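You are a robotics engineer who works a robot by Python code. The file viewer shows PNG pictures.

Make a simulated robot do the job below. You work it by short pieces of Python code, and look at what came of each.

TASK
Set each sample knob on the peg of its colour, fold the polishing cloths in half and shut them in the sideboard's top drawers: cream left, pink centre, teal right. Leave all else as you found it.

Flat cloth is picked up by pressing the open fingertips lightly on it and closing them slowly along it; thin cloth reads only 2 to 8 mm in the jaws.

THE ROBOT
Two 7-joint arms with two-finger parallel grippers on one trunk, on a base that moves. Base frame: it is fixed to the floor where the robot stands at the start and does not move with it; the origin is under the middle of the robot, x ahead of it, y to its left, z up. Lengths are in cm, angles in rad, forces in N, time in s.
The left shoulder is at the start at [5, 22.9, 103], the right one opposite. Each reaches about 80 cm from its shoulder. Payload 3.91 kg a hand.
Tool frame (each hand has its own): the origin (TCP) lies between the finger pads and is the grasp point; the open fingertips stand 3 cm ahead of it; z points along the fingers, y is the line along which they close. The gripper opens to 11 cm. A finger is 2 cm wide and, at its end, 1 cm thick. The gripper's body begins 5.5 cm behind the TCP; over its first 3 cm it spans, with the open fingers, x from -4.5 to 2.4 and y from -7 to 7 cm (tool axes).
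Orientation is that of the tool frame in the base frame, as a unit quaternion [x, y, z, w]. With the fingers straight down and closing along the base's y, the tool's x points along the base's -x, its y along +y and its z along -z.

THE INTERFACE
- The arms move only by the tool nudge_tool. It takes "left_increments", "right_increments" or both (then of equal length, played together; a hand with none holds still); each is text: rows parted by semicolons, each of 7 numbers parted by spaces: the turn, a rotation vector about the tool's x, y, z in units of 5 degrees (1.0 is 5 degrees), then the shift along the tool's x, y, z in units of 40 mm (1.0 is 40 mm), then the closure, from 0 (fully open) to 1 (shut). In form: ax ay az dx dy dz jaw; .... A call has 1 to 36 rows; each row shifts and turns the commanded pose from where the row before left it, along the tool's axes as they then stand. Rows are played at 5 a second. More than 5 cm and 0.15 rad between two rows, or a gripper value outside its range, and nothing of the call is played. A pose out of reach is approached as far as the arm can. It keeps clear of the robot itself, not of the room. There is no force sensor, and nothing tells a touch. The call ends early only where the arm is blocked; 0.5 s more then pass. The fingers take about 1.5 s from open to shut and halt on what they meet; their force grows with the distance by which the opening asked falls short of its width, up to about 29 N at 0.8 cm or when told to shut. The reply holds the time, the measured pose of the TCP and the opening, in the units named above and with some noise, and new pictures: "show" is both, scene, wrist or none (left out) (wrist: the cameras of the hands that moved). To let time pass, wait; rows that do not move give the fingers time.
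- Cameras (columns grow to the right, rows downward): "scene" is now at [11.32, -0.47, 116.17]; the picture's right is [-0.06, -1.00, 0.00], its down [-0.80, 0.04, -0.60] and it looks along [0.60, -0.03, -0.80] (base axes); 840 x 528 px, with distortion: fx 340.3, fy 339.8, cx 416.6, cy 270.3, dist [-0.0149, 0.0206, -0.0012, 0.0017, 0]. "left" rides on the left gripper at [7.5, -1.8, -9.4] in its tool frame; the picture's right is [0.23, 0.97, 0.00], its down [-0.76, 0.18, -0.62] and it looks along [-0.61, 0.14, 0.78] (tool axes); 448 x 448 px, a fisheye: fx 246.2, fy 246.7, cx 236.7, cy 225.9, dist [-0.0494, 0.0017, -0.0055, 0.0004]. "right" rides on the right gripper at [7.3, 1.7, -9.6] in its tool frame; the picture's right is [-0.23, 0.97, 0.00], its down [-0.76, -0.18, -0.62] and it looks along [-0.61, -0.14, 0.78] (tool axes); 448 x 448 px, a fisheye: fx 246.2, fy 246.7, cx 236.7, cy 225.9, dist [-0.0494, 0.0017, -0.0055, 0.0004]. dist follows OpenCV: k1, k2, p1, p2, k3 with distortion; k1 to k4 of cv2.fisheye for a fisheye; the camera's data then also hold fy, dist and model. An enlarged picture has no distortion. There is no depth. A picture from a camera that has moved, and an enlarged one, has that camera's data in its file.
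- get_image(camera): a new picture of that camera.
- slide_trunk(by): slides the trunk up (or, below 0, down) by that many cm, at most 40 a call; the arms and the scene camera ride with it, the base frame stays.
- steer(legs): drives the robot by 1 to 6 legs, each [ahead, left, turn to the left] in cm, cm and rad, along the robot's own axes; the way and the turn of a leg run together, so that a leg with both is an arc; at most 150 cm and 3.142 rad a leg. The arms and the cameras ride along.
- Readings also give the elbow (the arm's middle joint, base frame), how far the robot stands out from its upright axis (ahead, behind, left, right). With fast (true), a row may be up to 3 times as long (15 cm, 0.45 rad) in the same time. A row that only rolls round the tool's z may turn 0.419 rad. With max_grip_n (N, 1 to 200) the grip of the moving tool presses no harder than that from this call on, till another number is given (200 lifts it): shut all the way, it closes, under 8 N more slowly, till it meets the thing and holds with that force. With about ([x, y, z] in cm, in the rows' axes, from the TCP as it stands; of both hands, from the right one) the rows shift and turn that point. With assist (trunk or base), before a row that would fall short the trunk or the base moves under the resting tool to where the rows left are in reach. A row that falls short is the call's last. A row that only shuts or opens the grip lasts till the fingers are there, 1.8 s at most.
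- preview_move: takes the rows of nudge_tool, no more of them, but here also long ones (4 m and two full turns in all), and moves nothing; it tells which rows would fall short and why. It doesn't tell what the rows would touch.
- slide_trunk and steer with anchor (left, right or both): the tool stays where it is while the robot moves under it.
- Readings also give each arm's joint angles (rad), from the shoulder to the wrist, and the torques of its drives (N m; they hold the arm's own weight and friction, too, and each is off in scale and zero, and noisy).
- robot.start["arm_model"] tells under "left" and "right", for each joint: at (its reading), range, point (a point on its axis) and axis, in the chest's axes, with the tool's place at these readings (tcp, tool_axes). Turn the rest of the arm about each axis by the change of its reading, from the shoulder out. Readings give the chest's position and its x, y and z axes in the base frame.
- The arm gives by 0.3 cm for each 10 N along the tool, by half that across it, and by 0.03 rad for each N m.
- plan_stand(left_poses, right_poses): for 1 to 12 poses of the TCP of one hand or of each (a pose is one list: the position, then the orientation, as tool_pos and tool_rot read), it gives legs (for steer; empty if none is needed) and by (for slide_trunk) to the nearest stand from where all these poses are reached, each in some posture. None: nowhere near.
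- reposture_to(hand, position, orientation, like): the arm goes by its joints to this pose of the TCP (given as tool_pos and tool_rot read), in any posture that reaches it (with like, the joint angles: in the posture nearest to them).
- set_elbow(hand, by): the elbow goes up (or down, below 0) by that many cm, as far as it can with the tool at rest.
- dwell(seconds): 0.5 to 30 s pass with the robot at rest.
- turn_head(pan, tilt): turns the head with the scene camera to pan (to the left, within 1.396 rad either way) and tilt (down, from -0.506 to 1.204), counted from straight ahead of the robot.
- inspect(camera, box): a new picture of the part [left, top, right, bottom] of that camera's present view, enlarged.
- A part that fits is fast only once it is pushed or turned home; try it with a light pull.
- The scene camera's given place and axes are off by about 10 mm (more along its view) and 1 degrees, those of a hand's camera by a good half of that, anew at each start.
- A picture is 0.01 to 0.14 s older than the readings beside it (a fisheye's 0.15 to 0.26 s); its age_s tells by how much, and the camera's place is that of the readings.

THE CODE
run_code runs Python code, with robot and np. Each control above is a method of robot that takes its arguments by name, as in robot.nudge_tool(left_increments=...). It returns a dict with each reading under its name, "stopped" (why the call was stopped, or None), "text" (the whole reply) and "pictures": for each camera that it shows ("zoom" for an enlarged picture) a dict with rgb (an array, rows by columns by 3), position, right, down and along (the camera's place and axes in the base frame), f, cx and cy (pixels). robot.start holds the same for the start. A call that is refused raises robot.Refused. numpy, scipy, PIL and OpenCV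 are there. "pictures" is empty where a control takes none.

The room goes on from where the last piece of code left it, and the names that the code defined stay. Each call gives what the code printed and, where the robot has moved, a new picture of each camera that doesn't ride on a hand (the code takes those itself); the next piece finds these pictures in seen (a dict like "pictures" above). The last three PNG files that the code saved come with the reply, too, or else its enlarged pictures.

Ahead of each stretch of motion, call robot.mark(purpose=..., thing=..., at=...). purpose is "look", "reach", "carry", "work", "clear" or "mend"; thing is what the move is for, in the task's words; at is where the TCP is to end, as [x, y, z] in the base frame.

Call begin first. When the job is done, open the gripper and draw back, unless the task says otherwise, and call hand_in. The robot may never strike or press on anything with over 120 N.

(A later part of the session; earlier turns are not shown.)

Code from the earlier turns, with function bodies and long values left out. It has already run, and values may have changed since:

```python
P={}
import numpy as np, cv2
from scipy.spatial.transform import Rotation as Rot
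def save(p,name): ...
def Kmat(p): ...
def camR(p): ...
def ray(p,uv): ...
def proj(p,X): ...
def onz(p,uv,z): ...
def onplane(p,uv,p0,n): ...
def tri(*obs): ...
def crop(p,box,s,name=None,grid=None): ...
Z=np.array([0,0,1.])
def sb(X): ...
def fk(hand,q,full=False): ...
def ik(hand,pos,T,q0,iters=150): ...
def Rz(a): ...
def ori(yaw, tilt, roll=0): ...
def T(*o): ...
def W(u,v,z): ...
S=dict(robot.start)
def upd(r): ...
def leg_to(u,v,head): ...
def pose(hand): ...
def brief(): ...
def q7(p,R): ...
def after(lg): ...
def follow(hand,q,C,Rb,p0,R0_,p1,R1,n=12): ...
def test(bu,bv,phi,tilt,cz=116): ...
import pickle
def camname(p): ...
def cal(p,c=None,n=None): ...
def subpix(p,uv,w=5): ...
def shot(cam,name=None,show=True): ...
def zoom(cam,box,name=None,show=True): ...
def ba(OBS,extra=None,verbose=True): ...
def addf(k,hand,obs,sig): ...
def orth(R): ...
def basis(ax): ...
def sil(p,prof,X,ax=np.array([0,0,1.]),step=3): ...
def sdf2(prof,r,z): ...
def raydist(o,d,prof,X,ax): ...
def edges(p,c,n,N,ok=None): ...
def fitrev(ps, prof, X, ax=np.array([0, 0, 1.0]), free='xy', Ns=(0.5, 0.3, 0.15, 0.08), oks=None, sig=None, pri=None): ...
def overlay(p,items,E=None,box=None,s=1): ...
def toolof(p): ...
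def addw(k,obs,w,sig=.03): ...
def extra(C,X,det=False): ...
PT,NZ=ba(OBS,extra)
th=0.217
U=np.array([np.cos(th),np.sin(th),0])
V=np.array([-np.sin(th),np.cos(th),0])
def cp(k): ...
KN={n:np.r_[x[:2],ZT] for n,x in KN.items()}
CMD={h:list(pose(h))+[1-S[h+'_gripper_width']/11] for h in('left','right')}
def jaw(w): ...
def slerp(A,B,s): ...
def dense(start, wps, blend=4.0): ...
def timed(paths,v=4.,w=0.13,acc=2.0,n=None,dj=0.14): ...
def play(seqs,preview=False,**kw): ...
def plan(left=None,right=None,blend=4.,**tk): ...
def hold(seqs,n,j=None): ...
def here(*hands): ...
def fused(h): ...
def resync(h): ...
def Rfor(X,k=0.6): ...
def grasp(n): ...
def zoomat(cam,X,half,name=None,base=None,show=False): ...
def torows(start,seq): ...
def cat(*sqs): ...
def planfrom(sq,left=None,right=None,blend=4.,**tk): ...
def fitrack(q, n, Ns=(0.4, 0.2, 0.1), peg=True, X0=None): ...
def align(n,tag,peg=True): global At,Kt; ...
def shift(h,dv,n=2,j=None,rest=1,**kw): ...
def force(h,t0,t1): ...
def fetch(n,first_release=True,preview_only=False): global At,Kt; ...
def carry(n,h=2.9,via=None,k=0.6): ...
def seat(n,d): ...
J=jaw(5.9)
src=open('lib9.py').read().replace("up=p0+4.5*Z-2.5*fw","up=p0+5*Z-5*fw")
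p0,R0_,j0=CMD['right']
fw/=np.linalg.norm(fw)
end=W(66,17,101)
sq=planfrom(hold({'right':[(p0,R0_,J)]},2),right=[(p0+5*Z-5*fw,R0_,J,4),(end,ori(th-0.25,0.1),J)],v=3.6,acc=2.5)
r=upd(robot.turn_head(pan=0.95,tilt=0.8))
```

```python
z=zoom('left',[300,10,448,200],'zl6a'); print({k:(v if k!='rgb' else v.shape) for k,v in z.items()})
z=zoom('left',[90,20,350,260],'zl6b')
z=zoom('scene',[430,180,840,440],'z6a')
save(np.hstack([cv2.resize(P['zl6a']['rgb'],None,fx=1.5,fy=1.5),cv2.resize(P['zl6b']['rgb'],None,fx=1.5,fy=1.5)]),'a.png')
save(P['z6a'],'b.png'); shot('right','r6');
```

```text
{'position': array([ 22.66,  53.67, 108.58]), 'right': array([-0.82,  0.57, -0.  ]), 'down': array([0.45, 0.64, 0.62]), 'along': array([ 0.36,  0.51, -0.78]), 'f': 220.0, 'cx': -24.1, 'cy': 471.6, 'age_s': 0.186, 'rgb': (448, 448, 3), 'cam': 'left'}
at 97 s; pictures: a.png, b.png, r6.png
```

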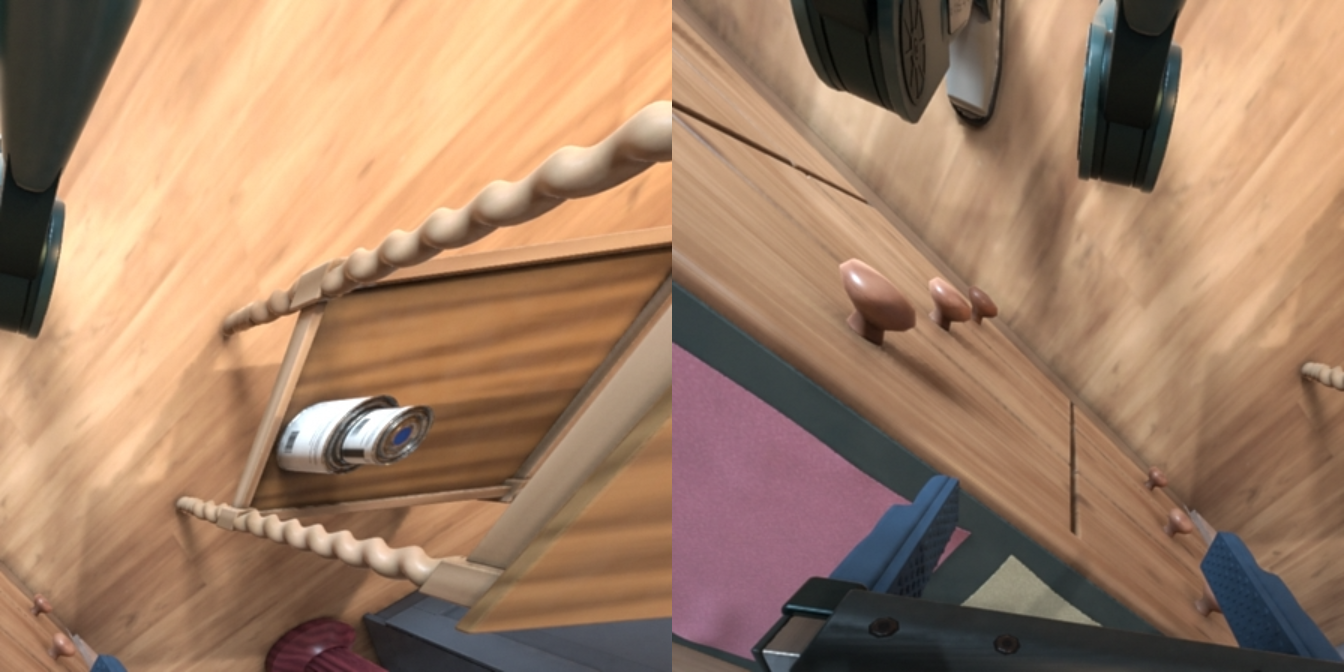

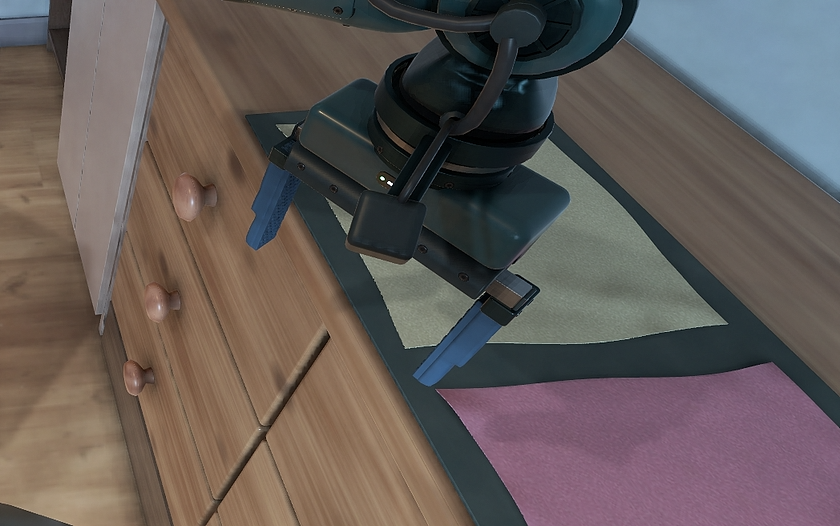

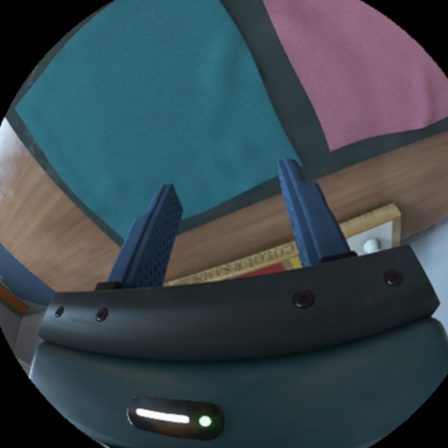

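```python
za,zb,z6,s6=[cal(P[k]) for k in('zl6a','zl6b','z6a','s6')]
print('legs',sb(onz(za,np.array([(226,326),(181,503)])/1.5,0)))
leg=onz(za,np.array([181,503])/1.5,0)
nrm=leg-za['position']; nrm[2]=0
print('top of leg',sb(onplane(za,np.array([(497,592),(228,520)])/1.5,leg,nrm)))
for zt in (70,74,78): print(zt,sb(onz(za,np.array([(458,632),(671,418),(671,620)])/1.5,zt)), sb(onz(s6,[(222,158),(194,171),(253,174)],zt)))
def T(*o):
    X,e=tri(*o); return sb(X),e
B=lambda x,y:np.array([x-672,y])/1.5
print('left knobs',T((z6,(188,197)),(cal(P['s1']),(159,224)),(cal(P['l6']),(324,236))), T((z6,(156,302)),(zb,B(1178,520))),T((z6,(133,377)),(zb,B(1156,475))))
print('centre knob',T((zb,B(877,293)),(cal(P['s1']),(334,291)),(cal(P['s2']),(343,330)),(cal(P['s0']),(100,336))))
print('right knob',T((cal(P['z3d']),(690,271)),(cal(P['s1']),(604,386)),(cal(P['s2']),(576,425)),(cal(P['s0']),(414,265))))
print('gap crossing L',T((z6,(263,427)),(cal(P['s1']),(270,286)),(cal(P['s2']),(284,321))))
print('gap crossing R',T((cal(P['z3d']),(441,367)),(cal(P['s1']),(455,358)),(cal(P['s0']),(291,316))))
print('gap top',T((z6,(325,331)),(zb,B(1074,533))), T((cal(P['z3d']),(441,296)),(cal(P['s2']),(456,336)),(cal(P['s4']),(437,443))))
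print('top corner',T((cal(P['s3']),(686,317)),(cal(P['zl2']),(72,318))), sb(onz(cal(P['s1']),[(62,150),(232,91)],87.05)),sb(onz(cal(P['s3']),[(686,317),(560,360)],87.05)))
print('mat',sb(onz(z6,[(245,115),(478,525)],87.37)),sb(PT['mat_nr']),sb(PT['mat_fr']))
print('cream',sb(onz(z6,[(276,125),(404,349),(728,324)],87.5)))
for k in ('teal','pink'): print(k,[sb(PT[k+'_'+s]) for s in('nl','nr','fl','fr') if k+'_'+s in PT])
print('cabinet',sb(onz(z6,[(101,333)],0)),sb(onz(s6,[(370,252),(445,201)],0)))
for zt in (72,76,80): print('right table',zt, sb(onz(cal(P['s0']),[(640,311),(580,229),(839,265)],zt)),sb(onz(cal(P['zl2']),[(1,149),(150,310)],zt)))
print(sb(onz(cal(P['zl2']),(255,213),0)))
```

```text
legs [[-19.98  77.4    0.  ]
 [  2.45 102.73   0.  ]]
top of leg [[  2.64 102.84  71.45]
 [  3.09 103.1   22.11]]
70 [[  5.22 108.62  70.  ]
 [-10.27  94.2   70.  ]
 [-13.39 126.94  70.  ]] [[-44.68 157.32  70.  ]
 [-51.85 148.52  70.  ]
 [-30.46 144.11  70.  ]]
74 [[  8.16 102.42  74.  ]
 [ -5.77  89.46  74.  ]
 [ -8.58 118.9   74.  ]] [[-40.81 149.16  74.  ]
 [-47.52 140.93  74.  ]
 [-27.51 136.81  74.  ]]
78 [[ 11.09  96.23  78.  ]
 [ -1.27  84.72  78.  ]
 [ -3.77 110.86  78.  ]] [[-36.95 141.01  78.  ]
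 [-43.19 133.34  78.  ]
 [-24.57 129.51  78.  ]]
left knobs (array([44.15, 81.91, 74.34]), [0.85, 0.91, 1.57]) (array([44.42, 83.67, 49.74]), [0.37, 0.37]) (array([43.87, 82.53, 30.12]), [0.49, 0.49])
centre knob (array([43.92, 35.49, 73.36]), [0.09, 0.26, 0.36, 0.11])
right knob (array([ 43.68, -11.54,  73.74]), [0.05, 0.14, 0.07, 0.11])
gap crossing L (array([48.62, 60.88, 58.63]), [0.19, 0.35, 0.3])
gap crossing R (array([47.65, 11.73, 60.85]), [0.04, 0.24, 0.21])
gap top (array([44.57, 57.08, 84.89]), [0.3, 0.3]) (array([46.09, 11.99, 82.16]), [0.26, 0.43, 0.21])
top corner (array([ 44.79, -36.61,  87.53]), [0.32, 0.32]) [[ 44.66 105.3   87.05]
 [ 94.15 106.89  87.05]] [[ 44.65 -37.13  87.05]
 [ 44.82 -11.8   87.05]]
mat [[45.96 80.59 87.37]
 [46.04 41.9  87.37]] [46.22 -5.55 87.37] [76.19 -5.52 87.37]
cream [[48.34 78.65 87.5 ]
 [47.81 53.78 87.5 ]
 [73.08 53.12 87.5 ]]
teal [array([48.47, 22.11, 87.56]), array([48.16, -2.92, 87.43]), array([73.77, 21.44, 87.53]), array([73.43, -3.51, 87.45])]
pink [array([48.21, 50.  , 88.02]), array([47.97, 25.37, 87.9 ]), array([73.49, 24.75, 87.43])]
cabinet [ 47.84 109.56   0.  ] [[  4.14 175.83   0.  ]
 [ 55.08 221.04   0.  ]]
right table 72 [[ 26.52 -43.45  72.  ]
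 [ 44.72 -44.23  72.  ]
 [ 25.39 -80.34  72.  ]] [[ 25.86 -47.01  72.  ]
 [ 50.94 -44.49  72.  ]]
right table 76 [[ 25.1  -39.92  76.  ]
 [ 41.73 -40.63  76.  ]
 [ 24.07 -73.62  76.  ]] [[ 26.71 -41.58  76.  ]
 [ 49.13 -39.33  76.  ]]
right table 80 [[ 23.69 -36.38  80.  ]
 [ 38.74 -37.02  80.  ]
 [ 22.75 -66.89  80.  ]] [[ 27.57 -36.14  80.  ]
 [ 47.32 -34.16  80.  ]]
[ 31.13 -44.49   0.  ]
at 97 s; pictures: none, as the robot has not moved
```

```python
lg=leg_to(10.5,23.5,th); print(lg)
robot.mark(purpose='reach',thing='teal polishing cloth',at=list(W(56,-7,101)))
r=upd(robot.steer(legs=[lg]))
r=upd(robot.turn_head(pan=0,tilt=0.85)); brief(); resync('left'); resync('right')
lib10=r'''
def ortho(ps,u0,u1,v0,v1,z,s=14,grid=5):
    uu,vv=np.meshgrid(u1-np.arange(int((u1-u0)*s))/s,v1-np.arange(int((v1-v0)*s))/s,indexing='ij')
    X=uu[...,None]*U+vv[...,None]*V+z*Z; out=np.zeros(uu.shape+(3,),np.uint8)
    for p in ps:
        q=cal(p); Xf=X.reshape(-1,3); uv=proj(q,Xf).reshape(uu.shape+(2,)).astype(np.float32); h,w=p['rgb'].shape[:2]
        ok=(uv[...,0]>0)&(uv[...,0]<w-1)&(uv[...,1]>0)&(uv[...,1]<h-1)&(((X-q['position'])@q['along'])>0.5)
        im=cv2.remap(p['rgb'],uv[...,0],uv[...,1],cv2.INTER_CUBIC); out[ok]=im[ok]
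    if grid:
        for u in np.arange(np.ceil(u0/grid)*grid,u1,grid):
            y=int(round((u1-u)*s)); cv2.putText(out,'%g'%u,(2,y+4),0,.4,(255,255,0),1)
            for v in np.arange(np.ceil(v0/grid)*grid,v1,grid):
                x=int(round((v1-v)*s)); cv2.drawMarker(out,(x,y),(255,255,0),cv2.MARKER_CROSS,5,1)
        for v in np.arange(np.ceil(v0/grid)*grid,v1,grid): cv2.putText(out,'%g'%v,(int(round((v1-v)*s))-8,12),0,.4,(255,255,0),1)
    return out
def zoombox(cam,Xs,name=None,m=6,show=False):
    b=shot(cam); uv=proj(cal(b),Xs); lo=uv.min(0)-m; hi=uv.max(0)+m; H,Wd=b['rgb'].shape[:2]
    return zoom(cam,[max(0,lo[0]),max(0,lo[1]),min(Wd,hi[0]),min(H,hi[1])],name,show)
def rect(u0,u1,v0,v1,z): return np.array([W(u,v,z) for u in(u0,u1) for v in(v0,v1)])
'''
open('lib10.py','w').write(lib10); exec(lib10)
zt_=zoombox('scene',rect(46,77,-6,24,87.5),'z7t'); zp_=zoombox('scene',rect(46,77,23,52,87.5),'z7p')
save(ortho([P['z7p'],P['z7t']],44,78,-7,53,87.5),'a.png')
save(ortho([P['z4k'],P['z4t']],44,78,-7,53,87.5),'b.png')
zoombox('scene',rect(84,92,-18,32,91),'z7r',14,True);
```

```text
[-0.38, 2.22, -0.518]
t 100.8 base [11.11 23.45] 0.208 chest [ 10.78  23.43 115.9 ]
  left [50.41 36.69 99.26] z [ 0.  0. -1.] y [0.01 1.   0.  ] w 10.99 q [1.44, 0.714, -1.335, 2.03, -1.595, 1.747, -1.838] elb [ 40.85  64.89 113.09]
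  right [ 55.41  -7.86 100.76] z [ 0.07 -0.07 -0.99] y [0.7  0.71 0.  ] w 5.89 q [1.307, 1.045, -1.115, 1.874, -1.735, 1.82, -1.609] elb [ 32.06 -25.92 112.17]
at 101 s; pictures: scene, a.png, b.png, z7r.png
```

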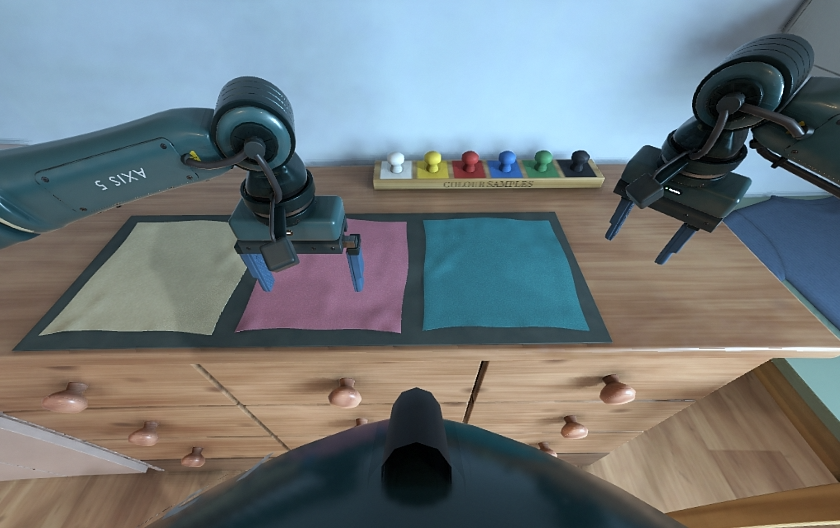

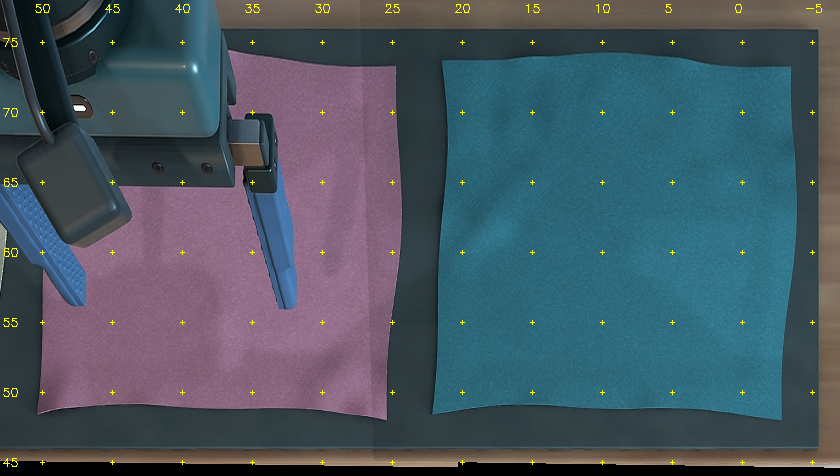

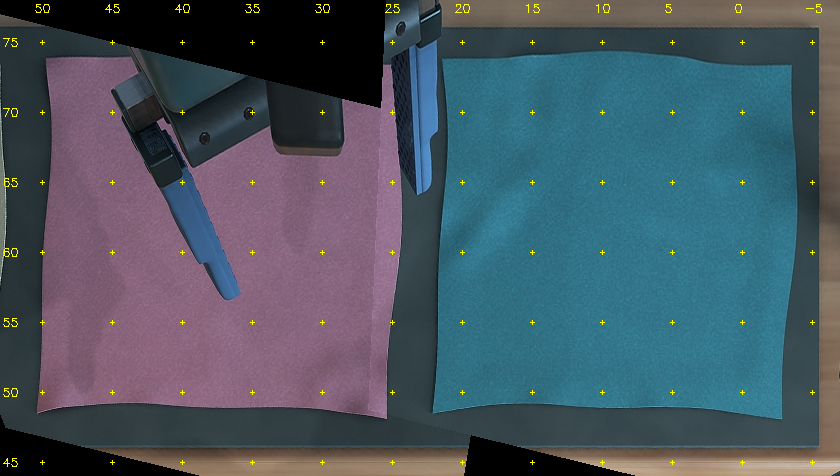

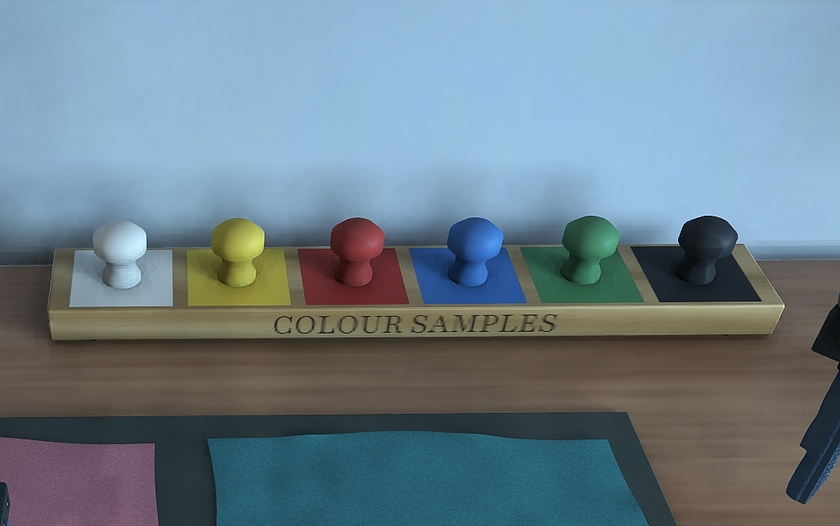

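```python
ZM=87.58
def Rc(h,lean=6,pitch=0,yaw=0):
    # fingers close along u; camera inward; lean: wrist outward; pitch: fingers point away from the robot
    s=1 if h=='left' else -1
    return Rz(yaw)@Rot.from_rotvec(-V*np.radians(pitch)).as_matrix()@ori(th+s*np.pi/2,-np.radians(lean))
def tip(u,v,z,R): return W(u,v,z)-3*R[:,2]
def tips(h):
    p,R=pose(h); return sb(p+3*R[:,2])
PIN={'left':(61.4,18.9),'right':(60.9,-1.4)}
JO=jaw(5.0)
wp={h:[(tip(u,v+(2 if h=='left' else -2),ZM+6,Rc(h)),Rc(h),JO,4),(tip(u,v,ZM+1.5,Rc(h)),Rc(h),JO)] for h,(u,v) in PIN.items()}
sq=hold(plan(**wp,v=3.6,acc=2.5),2); r=play(sq,preview=True)
if 'every row' in r['text']:
    robot.mark(purpose='reach',thing='teal polishing cloth',at=list(tip(*PIN['right'],ZM,Rc('right')))); play(sq); brief()
    save(np.hstack([shot('left','l8',0)['rgb'],shot('right','r8',0)['rgb']]),'w.png')
```

```text
18 rows: every row is in reach
left rows 18 at [61.28 19.15 92.17] err [-0.12 -0.07  0.11] rot err [-0.03  0.   -0.08] w 4.97 q [1.354, 0.106, -1.4, 1.241, -1.777, 1.543, -0.452]
right rows 18 at [60.94 -1.65 92.07] err [0.04 0.06 0.01] rot err [-0.05 -0.09  0.17] w 4.99 q [1.159, 0.808, -1.131, 1.58, -1.77, 1.635, -0.885]
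t 104.6 base [11.11 23.45] 0.208 chest [ 10.78  23.43 115.9 ]
  left [61.28 19.15 92.17] z [-0.   -0.11 -0.99] y [-1.  0.  0.] w 4.97 q [1.354, 0.106, -1.4, 1.241, -1.777, 1.543, -0.452] elb [ 46.6   47.07 109.75]
  right [60.94 -1.65 92.07] z [ 0.    0.1  -0.99] y [1. 0. 0.] w 4.99 q [1.159, 0.808, -1.131, 1.58, -1.77, 1.635, -0.885] elb [ 36.46 -20.96 107.86]
at 105 s; pictures: scene, w.png
```

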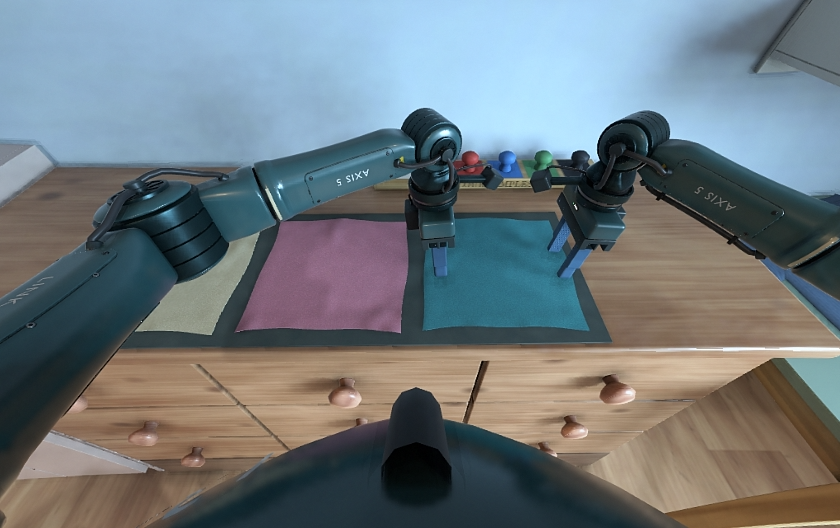

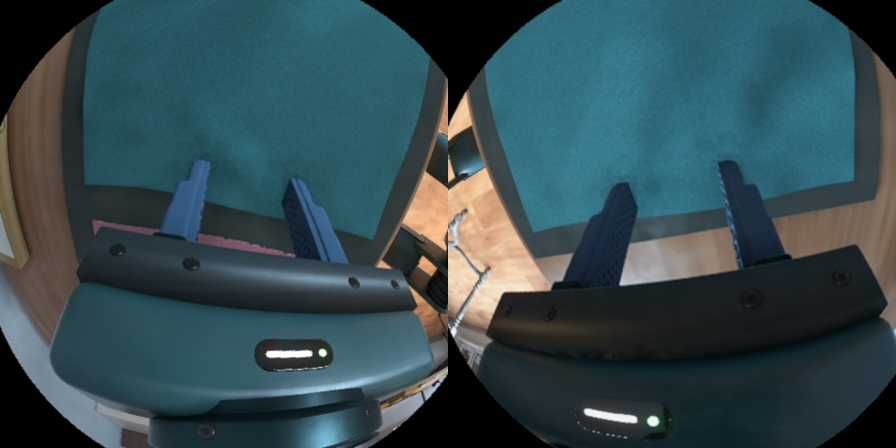

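```python
def tq(): return {h:np.array(S[h+'_joint torques']) for h in('left','right')}
def forces(t0): 
    t1=tq(); return {h:force(h,t0[h],t1[h]) for h in t0}
def both(f,**k): return plan(**{h:f(h) for h in('left','right')},**k)
def ftip(h):
    p,R=fused(h); return sb(p+3*R[:,2])
t0=tq()
sq=hold(both(lambda h:[(tip(*PIN[h],ZM+0.0,Rc(h)),Rc(h),JO)],n=4,acc=1.5),2)
play(sq); print(forces(t0), ftip('left'),ftip('right'))
def look(tag,half=6):
    ims=[];zs=[]
    for h in('left','right'):
        b=shot(h,h[0]+tag,0); p,R=toolof(b); ims.append(b['rgb']); zs.append(zoomat(h,p+3*R[:,2],half,'z'+h[0]+tag,b)['rgb'])
    save(np.vstack([np.hstack(ims),np.hstack(zs)]),'w.png')
look('9',4)
```

```text
left rows 6 at [61.21 19.29 91.02] err [-0.19  0.08  0.46] rot err [-0.11  0.09 -0.08] w 4.97 q [1.335, 0.106, -1.412, 1.23, -1.789, 1.522, -0.463]
right rows 6 at [61.04 -1.77 90.96] err [ 0.14 -0.06  0.4 ] rot err [-0.07 -0.25  0.16] w 4.99 q [1.141, 0.803, -1.138, 1.569, -1.785, 1.614, -0.894]
{'left': array([ 2.  , -1.65, -4.83]), 'right': array([ 0.48,  1.56, -7.3 ])} [61.23 18.95 87.98] [60.83 -1.44 87.97]
at 106 s; pictures: scene, w.png
```

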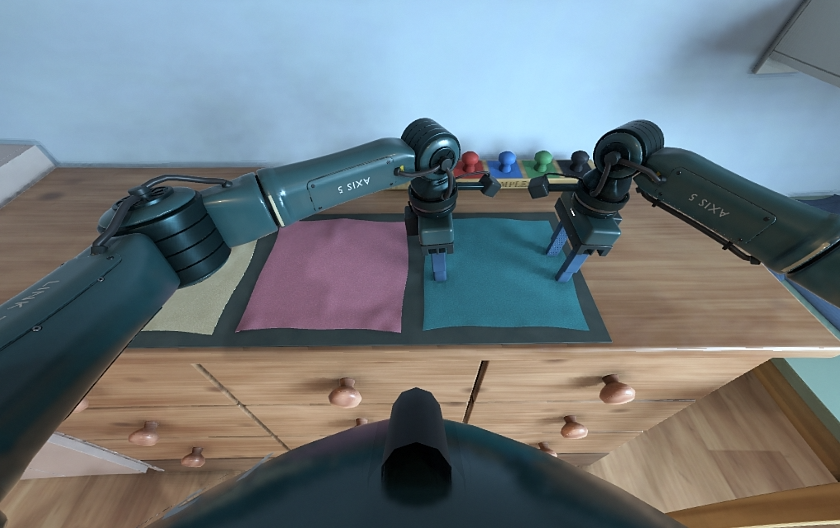

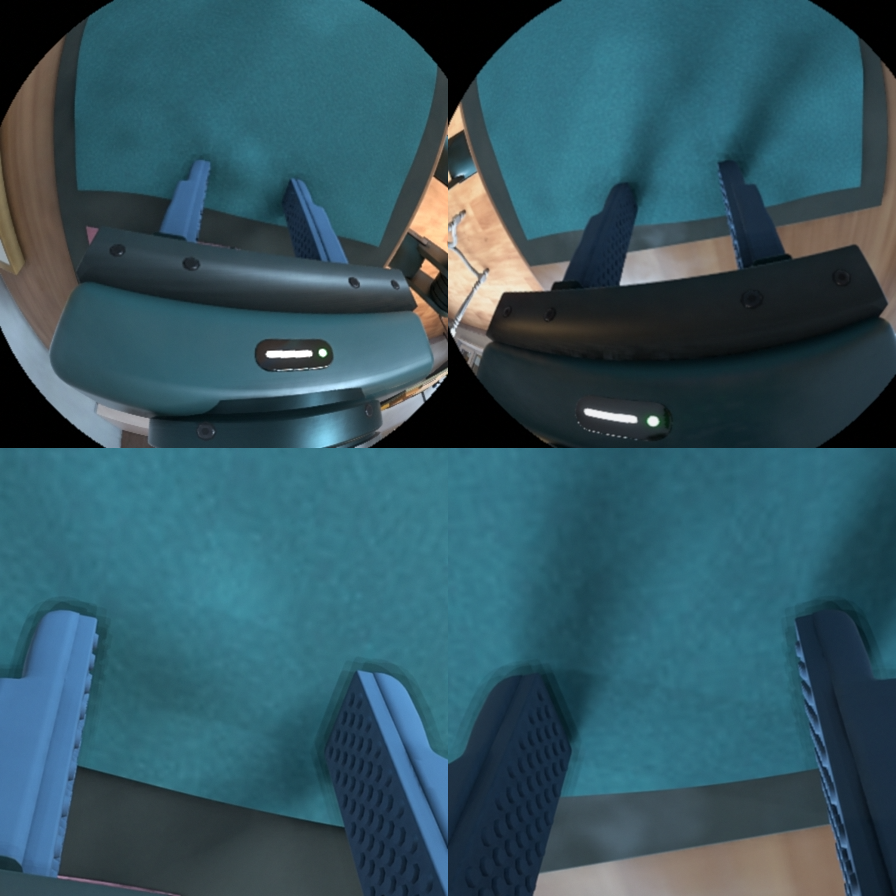

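```python
ZC=87.98
def closing(z,n=9,j0=None,pin=None,Rf=Rc):
    pin=pin or PIN
    return {h:[(tip(*pin[h],z,Rf(h)),Rf(h),j) for j in np.linspace(CMD[h][2] if j0 is None else j0,1,n+1)[1:]] for h in pin}
robot.mark(purpose='work',thing='teal polishing cloth',at=list(tip(*PIN['right'],ZC,Rc('right'))))
sq=hold(closing(ZC-0.25),3); play(sq); print(forces(t0), ftip('left'),ftip('right'))
look('10',4); zoombox('scene',rect(46,77,-6,24,87.5),'z10',show=True);
```

```text
left rows 12 at [61.4  19.38 91.01] err [0.   0.17 0.3 ] rot err [-0.23 -0.31 -0.22] w 0.19 q [1.335, 0.112, -1.41, 1.241, -1.791, 1.518, -0.457]
right rows 12 at [60.82 -1.63 91.  ] err [-0.08  0.08  0.29] rot err [-0.02  0.24  0.1 ] w 0.21 q [1.141, 0.805, -1.138, 1.571, -1.78, 1.618, -0.892]
{'left': array([-0.33, -0.12, -2.18]), 'right': array([ 3.25, -0.64, -4.55])} [61.39 19.01 87.97] [60.75 -1.38 87.98]
at 110 s; pictures: scene, w.png, z10.png
```

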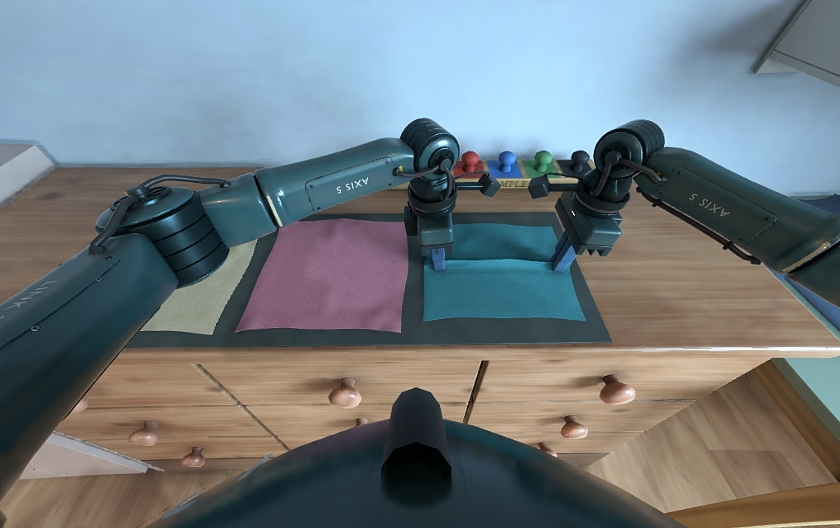

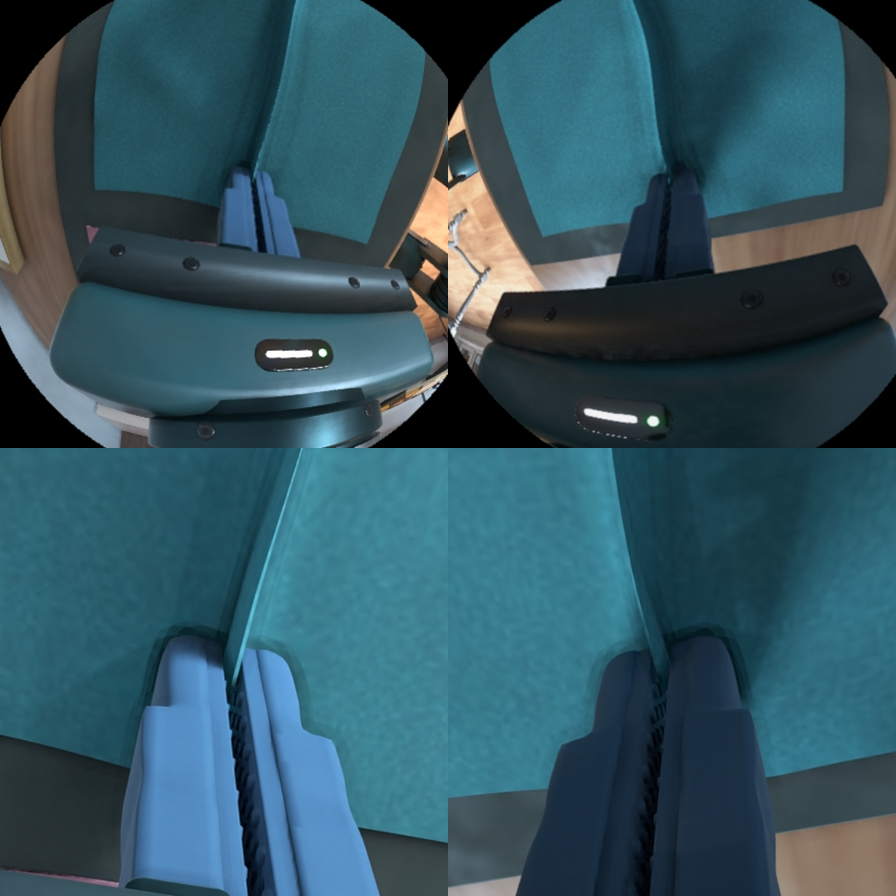

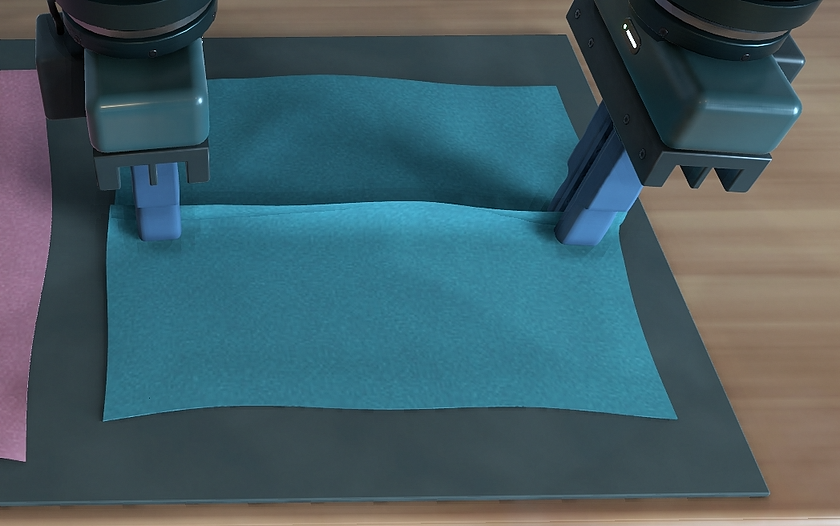

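```python
save(ortho([P['z10']],44,78,-7,25,87.5,s=16),'a.png')
def at(h,du,z,dv=0,**k): 
    R=Rc(h,**k); return (tip(PIN[h][0]+du,PIN[h][1]+dv,z,R),R,1.)
sq=hold(both(lambda h:[at(h,1.0,ZC+10.3)],v=2.0,acc=2),2); play(sq)
look('11',9); zoombox('scene',np.vstack([rect(46,77,-6,24,87.5),rect(60,62,-6,24,100)]),'z11',show=True);
```

```text
left rows 10 at [ 62.34  19.19 101.42] err [-0.06 -0.03  0.16] rot err [-0.14 -0.24 -0.22] w 0.19 q [1.51, 0.082, -1.319, 1.192, -1.674, 1.679, -0.468]
right rows 10 at [ 61.95  -1.74 101.23] err [ 0.05 -0.02 -0.03] rot err [-0.02  0.24  0.1 ] w 0.21 q [1.332, 0.768, -1.075, 1.529, -1.679, 1.82, -0.873]
at 112 s; pictures: scene, a.png, w.png, z11.png
```

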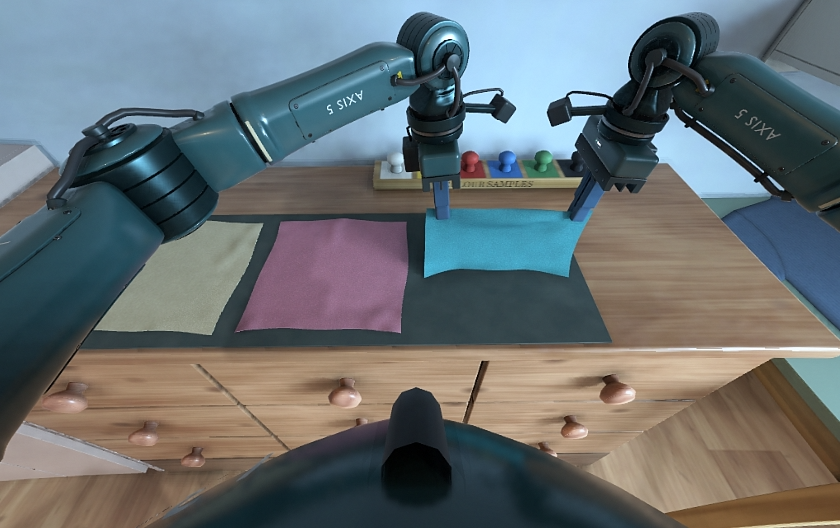

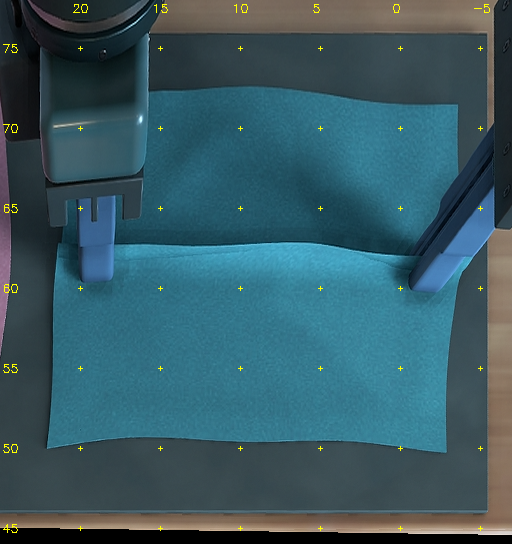

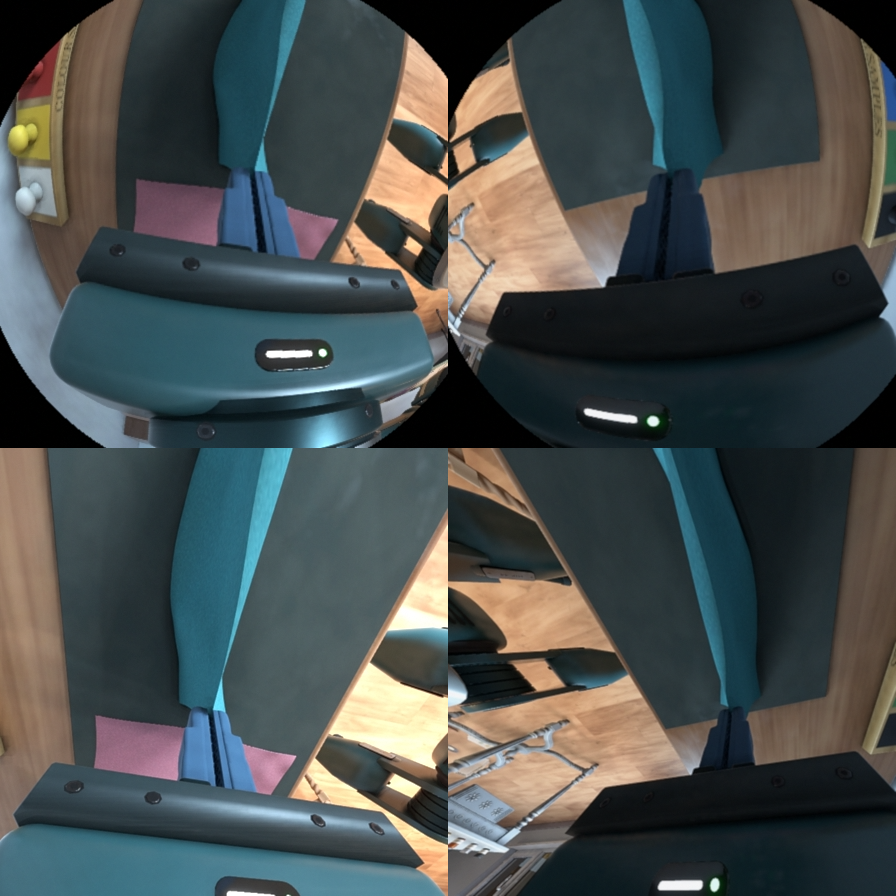

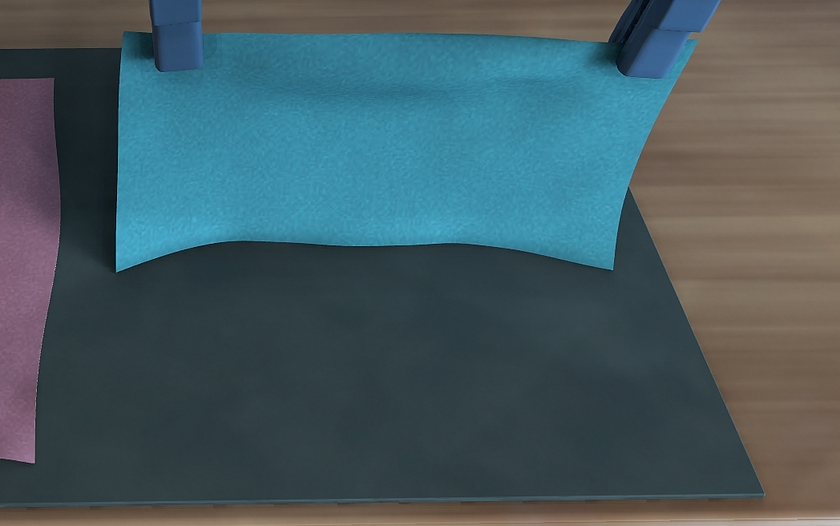

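```python
q=cal(P['z11']); print(sb(onz(q,[(117,271),(612,269),(350,245)],87.45)))
print(T((q,(612,269)),(cal(P['r11']),(653-448,160))), T((q,(117,271)),(cal(P['zl11']),(224,706-448))))
print('far edge',sb(onz(cal(P['l11']),[(220,160),(214,75)],87.7)),sb(onz(cal(P['r11']),[(722-448,152),(712-448,70)],87.7)))
print('crease',sb(onplane(q,[(124,32),(400,33),(696,41)],W(62,0,0),U)))
```

```text
[[58.83 21.53 87.45]
 [58.6  -2.86 87.45]
 [60.36  9.8  87.45]]
(array([58.49, -2.73, 87.58]), [0.05, 0.05]) (array([59.  , 21.26, 87.09]), [0.28, 0.28])
far edge [[64.07 21.04 87.7 ]
 [66.43 12.23 87.7 ]] [[65.28 -3.28 87.7 ]
 [65.95  4.85 87.7 ]]
crease [[62.   21.34 99.7 ]
 [62.    9.37 99.5 ]
 [62.   -3.76 98.91]]
at 112 s; pictures: none, as the robot has not moved
```

```python
sq=hold(both(lambda h:[at(h,1.5,ZC+11.6,pitch=18)],v=1.5,w=0.1,acc=1.5),3); r=play(sq,preview=True)
if 'every row' in r['text']:
    play(sq); look('12',9); zoombox('scene',np.vstack([rect(46,77,-6,24,87.5),rect(60,62,-6,24,100)]),'z12',show=True)
```

```text
8 rows: every row is in reach
left rows 8 at [ 61.98  19.22 102.55] err [0.   0.   0.13] rot err [-0.08 -0.03 -0.14] w 0.19 q [1.539, 0.176, -1.384, 1.497, -1.892, 1.566, -0.286]
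right rows 8 at [ 61.49  -1.73 102.3 ] err [ 0.01 -0.02 -0.12] rot err [-0.08 -0.03  0.19] w 0.21 q [1.267, 0.918, -1.033, 1.824, -1.836, 1.606, -0.791]
at 115 s; pictures: scene, w.png, z12.png
```

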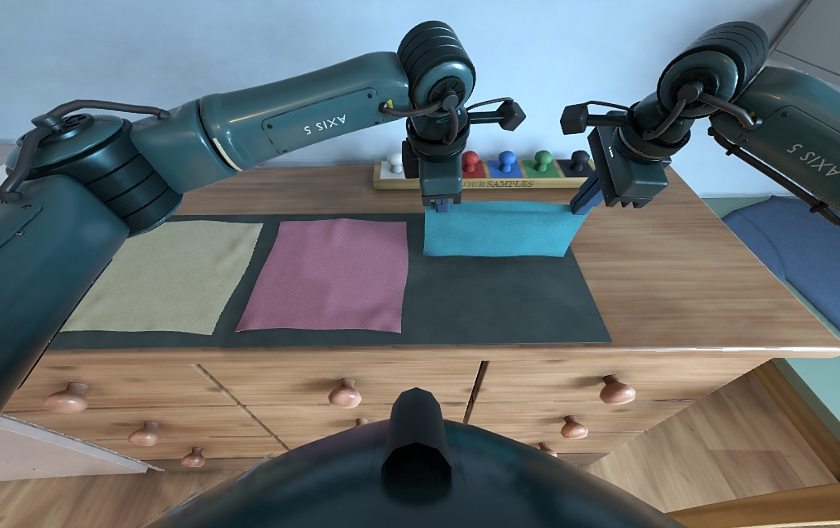

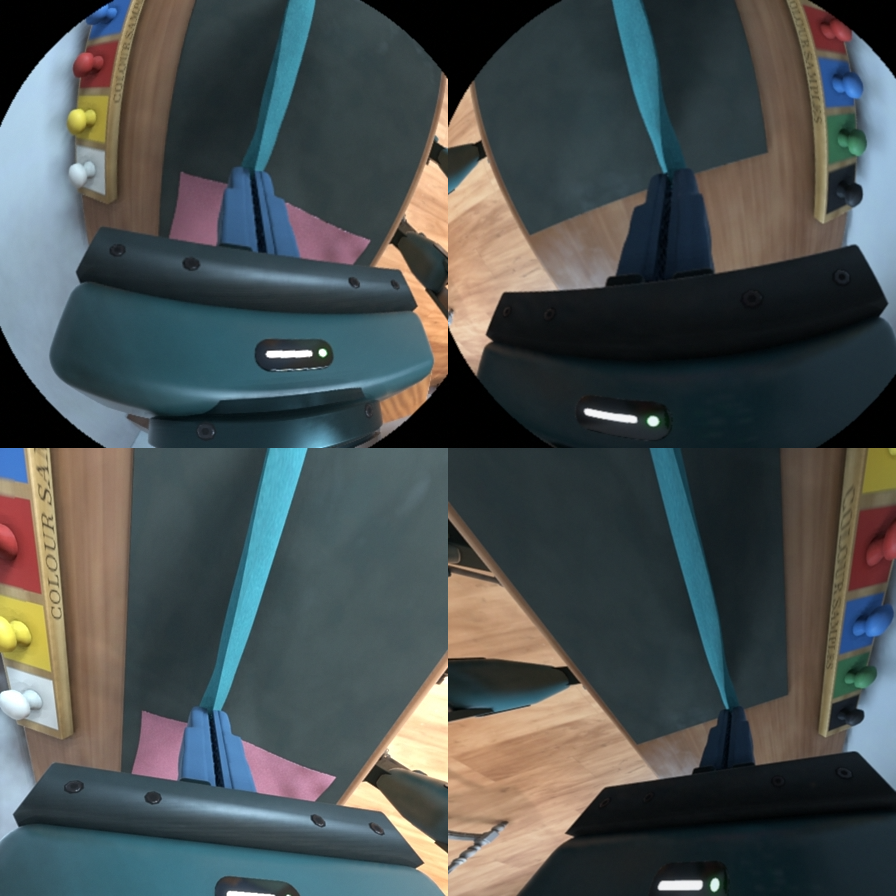

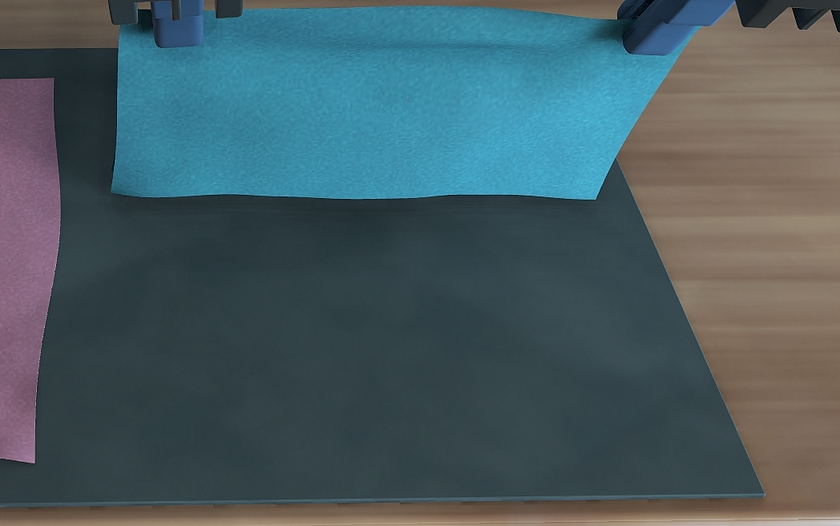

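```python
def laydown(pin,uc,zfloor,a_u=12.1,a_z=11.0,p0=18,p1=30,zend=1.3,sgn=-1,dus=None):
    def f(h):
        o=[]; amax=np.degrees(np.arccos(zend/a_z))
        for a in np.linspace(8,amax,7):
            R=Rc(h,pitch=p0+(p1-p0)*a/amax); o.append((tip(uc+(dus or {}).get(h,0)+sgn*a_u*np.sin(np.radians(a)),pin[h][1],zfloor+a_z*np.cos(np.radians(a)),R),R,1.))
        return o
    return f
f=laydown(PIN,62.5,87.6)
sq=hold(both(f,v=1.6,acc=2),2); r=play(sq,preview=True)
if 'every row' in r['text']:
    robot.mark(purpose='work',thing='teal polishing cloth',at=list(f('right')[-1][0]))
    play(sq); print(ftip('left'),ftip('right')); look('13',7); zoombox('scene',rect(44,72,-6,24,87.5),'z13',show=True)
```

```text
16 rows: every row is in reach
left rows 16 at [49.01 19.27 91.62] err [0.02 0.06 0.14] rot err [-0.1   0.01 -0.08] w 0.19 q [1.363, 0.213, -1.667, 2.046, -2.349, 1.587, 0.264]
right rows 16 at [49.03 -1.77 91.58] err [ 0.04 -0.05  0.1 ] rot err [0.11 0.14 0.05] w 0.21 q [0.843, 1.299, -1.133, 2.407, -2.314, 1.19, -0.447]
[50.57 18.89 89.02] [50.41 -1.51 88.93]
at 118 s; pictures: scene, w.png, z13.png
```

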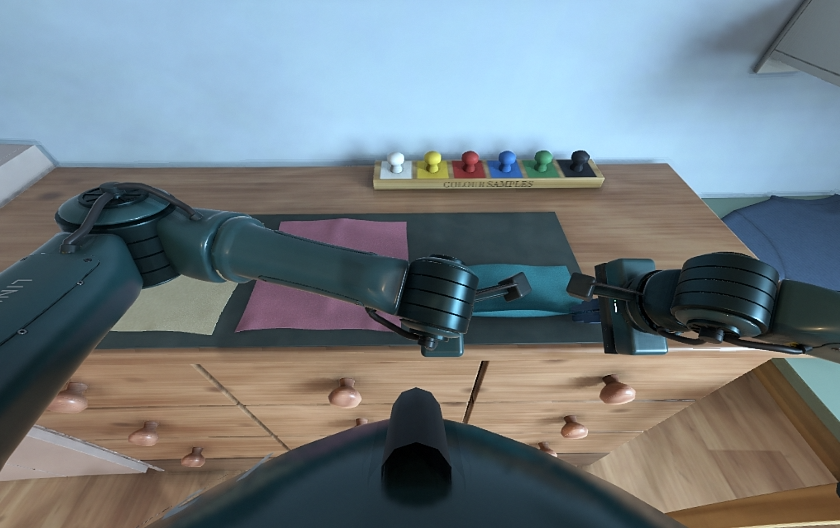

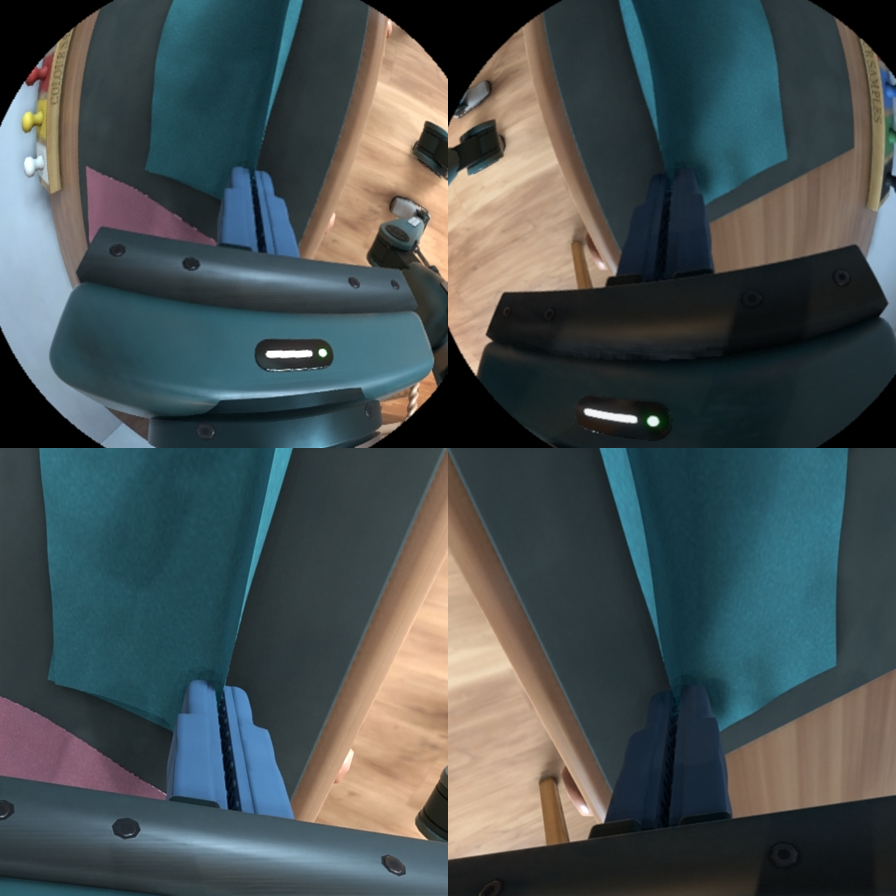

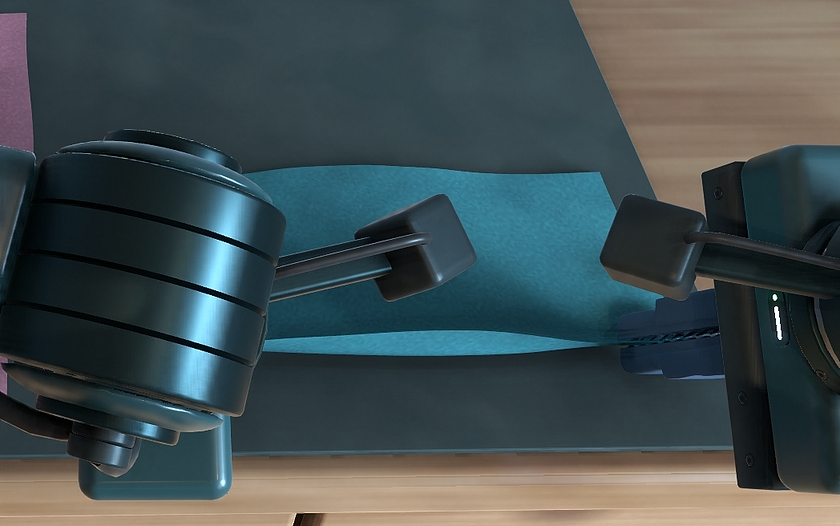

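```python
JR=jaw(2.2)
def release_wp(h,back=2.0):
    p0,R0_,j=CMD[h]; t=sb(p0+3*R0_[:,2]); R1=Rc(h,pitch=24); R2=Rc(h,pitch=12)
    return [(tip(t[0]-back,t[1],t[2]+1.0,R1),R1,JR,1.5),(tip(t[0]-back,t[1],t[2]+5,R2),R2,JR,3)]
sq=hold(here('left','right'),2,JR); sq={h:s[1:] for h,s in sq.items()}
sq=planfrom(sq,**{h:release_wp(h) for h in('left','right')},v=1.6,w=0.1,acc=1.5)
r=play(sq,preview=True)
PIN={'left':(61.5,47.2),'right':(60.85,26.9)}
sq2=planfrom(sq,**{h:[(tip(u-1,v,ZC+5,Rc(h)),Rc(h),JO,5),(tip(u,v,ZC+1.2,Rc(h)),Rc(h),JO)] for h,(u,v) in PIN.items()},v=3.6,acc=2.5)
r2=play(sq2,preview=True)
if 'every row' in r['text'] and 'every row' in r2['text']:
    robot.mark(purpose='clear',thing='teal polishing cloth',at=list(sq['right'][-1][0])); n=len(sq['left']); play(sq)
    look('14',9)
    robot.mark(purpose='reach',thing='pink polishing cloth',at=list(tip(*PIN['right'],ZC,Rc('right'))))
    play(hold({h:s[n:] for h,s in sq2.items()},1))
    zoombox('scene',rect(44,72,-6,24,87.5),'z15',show=True); shot('right','r15',0);shot('left','l15',0)
    save(np.hstack([ortho([P['r15']],44,78,22,52,87.75),ortho([P['z15']],44,78,-7,25,87.6)]),'a.png')
```

```text
8 rows: every row is in reach
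20 rows: every row is in reach
left rows 8 at [47.73 19.26 97.04] err [-0.14  0.04  0.22] rot err [ 0.06  0.29 -0.12] w 2.21 q [1.41, 0.229, -1.436, 1.957, -1.899, 1.644, 0.115]
right rows 8 at [47.93 -1.75 96.86] err [ 0.06 -0.04  0.04] rot err [ 0.26  0.2  -0.02] w 2.2 q [1.052, 1.203, -1.016, 2.295, -1.778, 1.536, -0.567]
left rows 13 at [61.63 47.5  92.24] err [ 0.13 -0.01  0.08] rot err [-0.23 -0.32 -0.38] w 4.99 q [1.304, 0.846, -1.335, 1.58, -1.669, 1.531, -0.855]
right rows 13 at [60.74 26.5  92.05] err [-0.11 -0.08 -0.11] rot err [ 0.21  0.14 -0.07] w 4.99 q [1.271, 0.096, -1.278, 1.274, -1.888, 1.628, -0.471]
at 124 s; pictures: scene, w.png, z15.png, a.png
```

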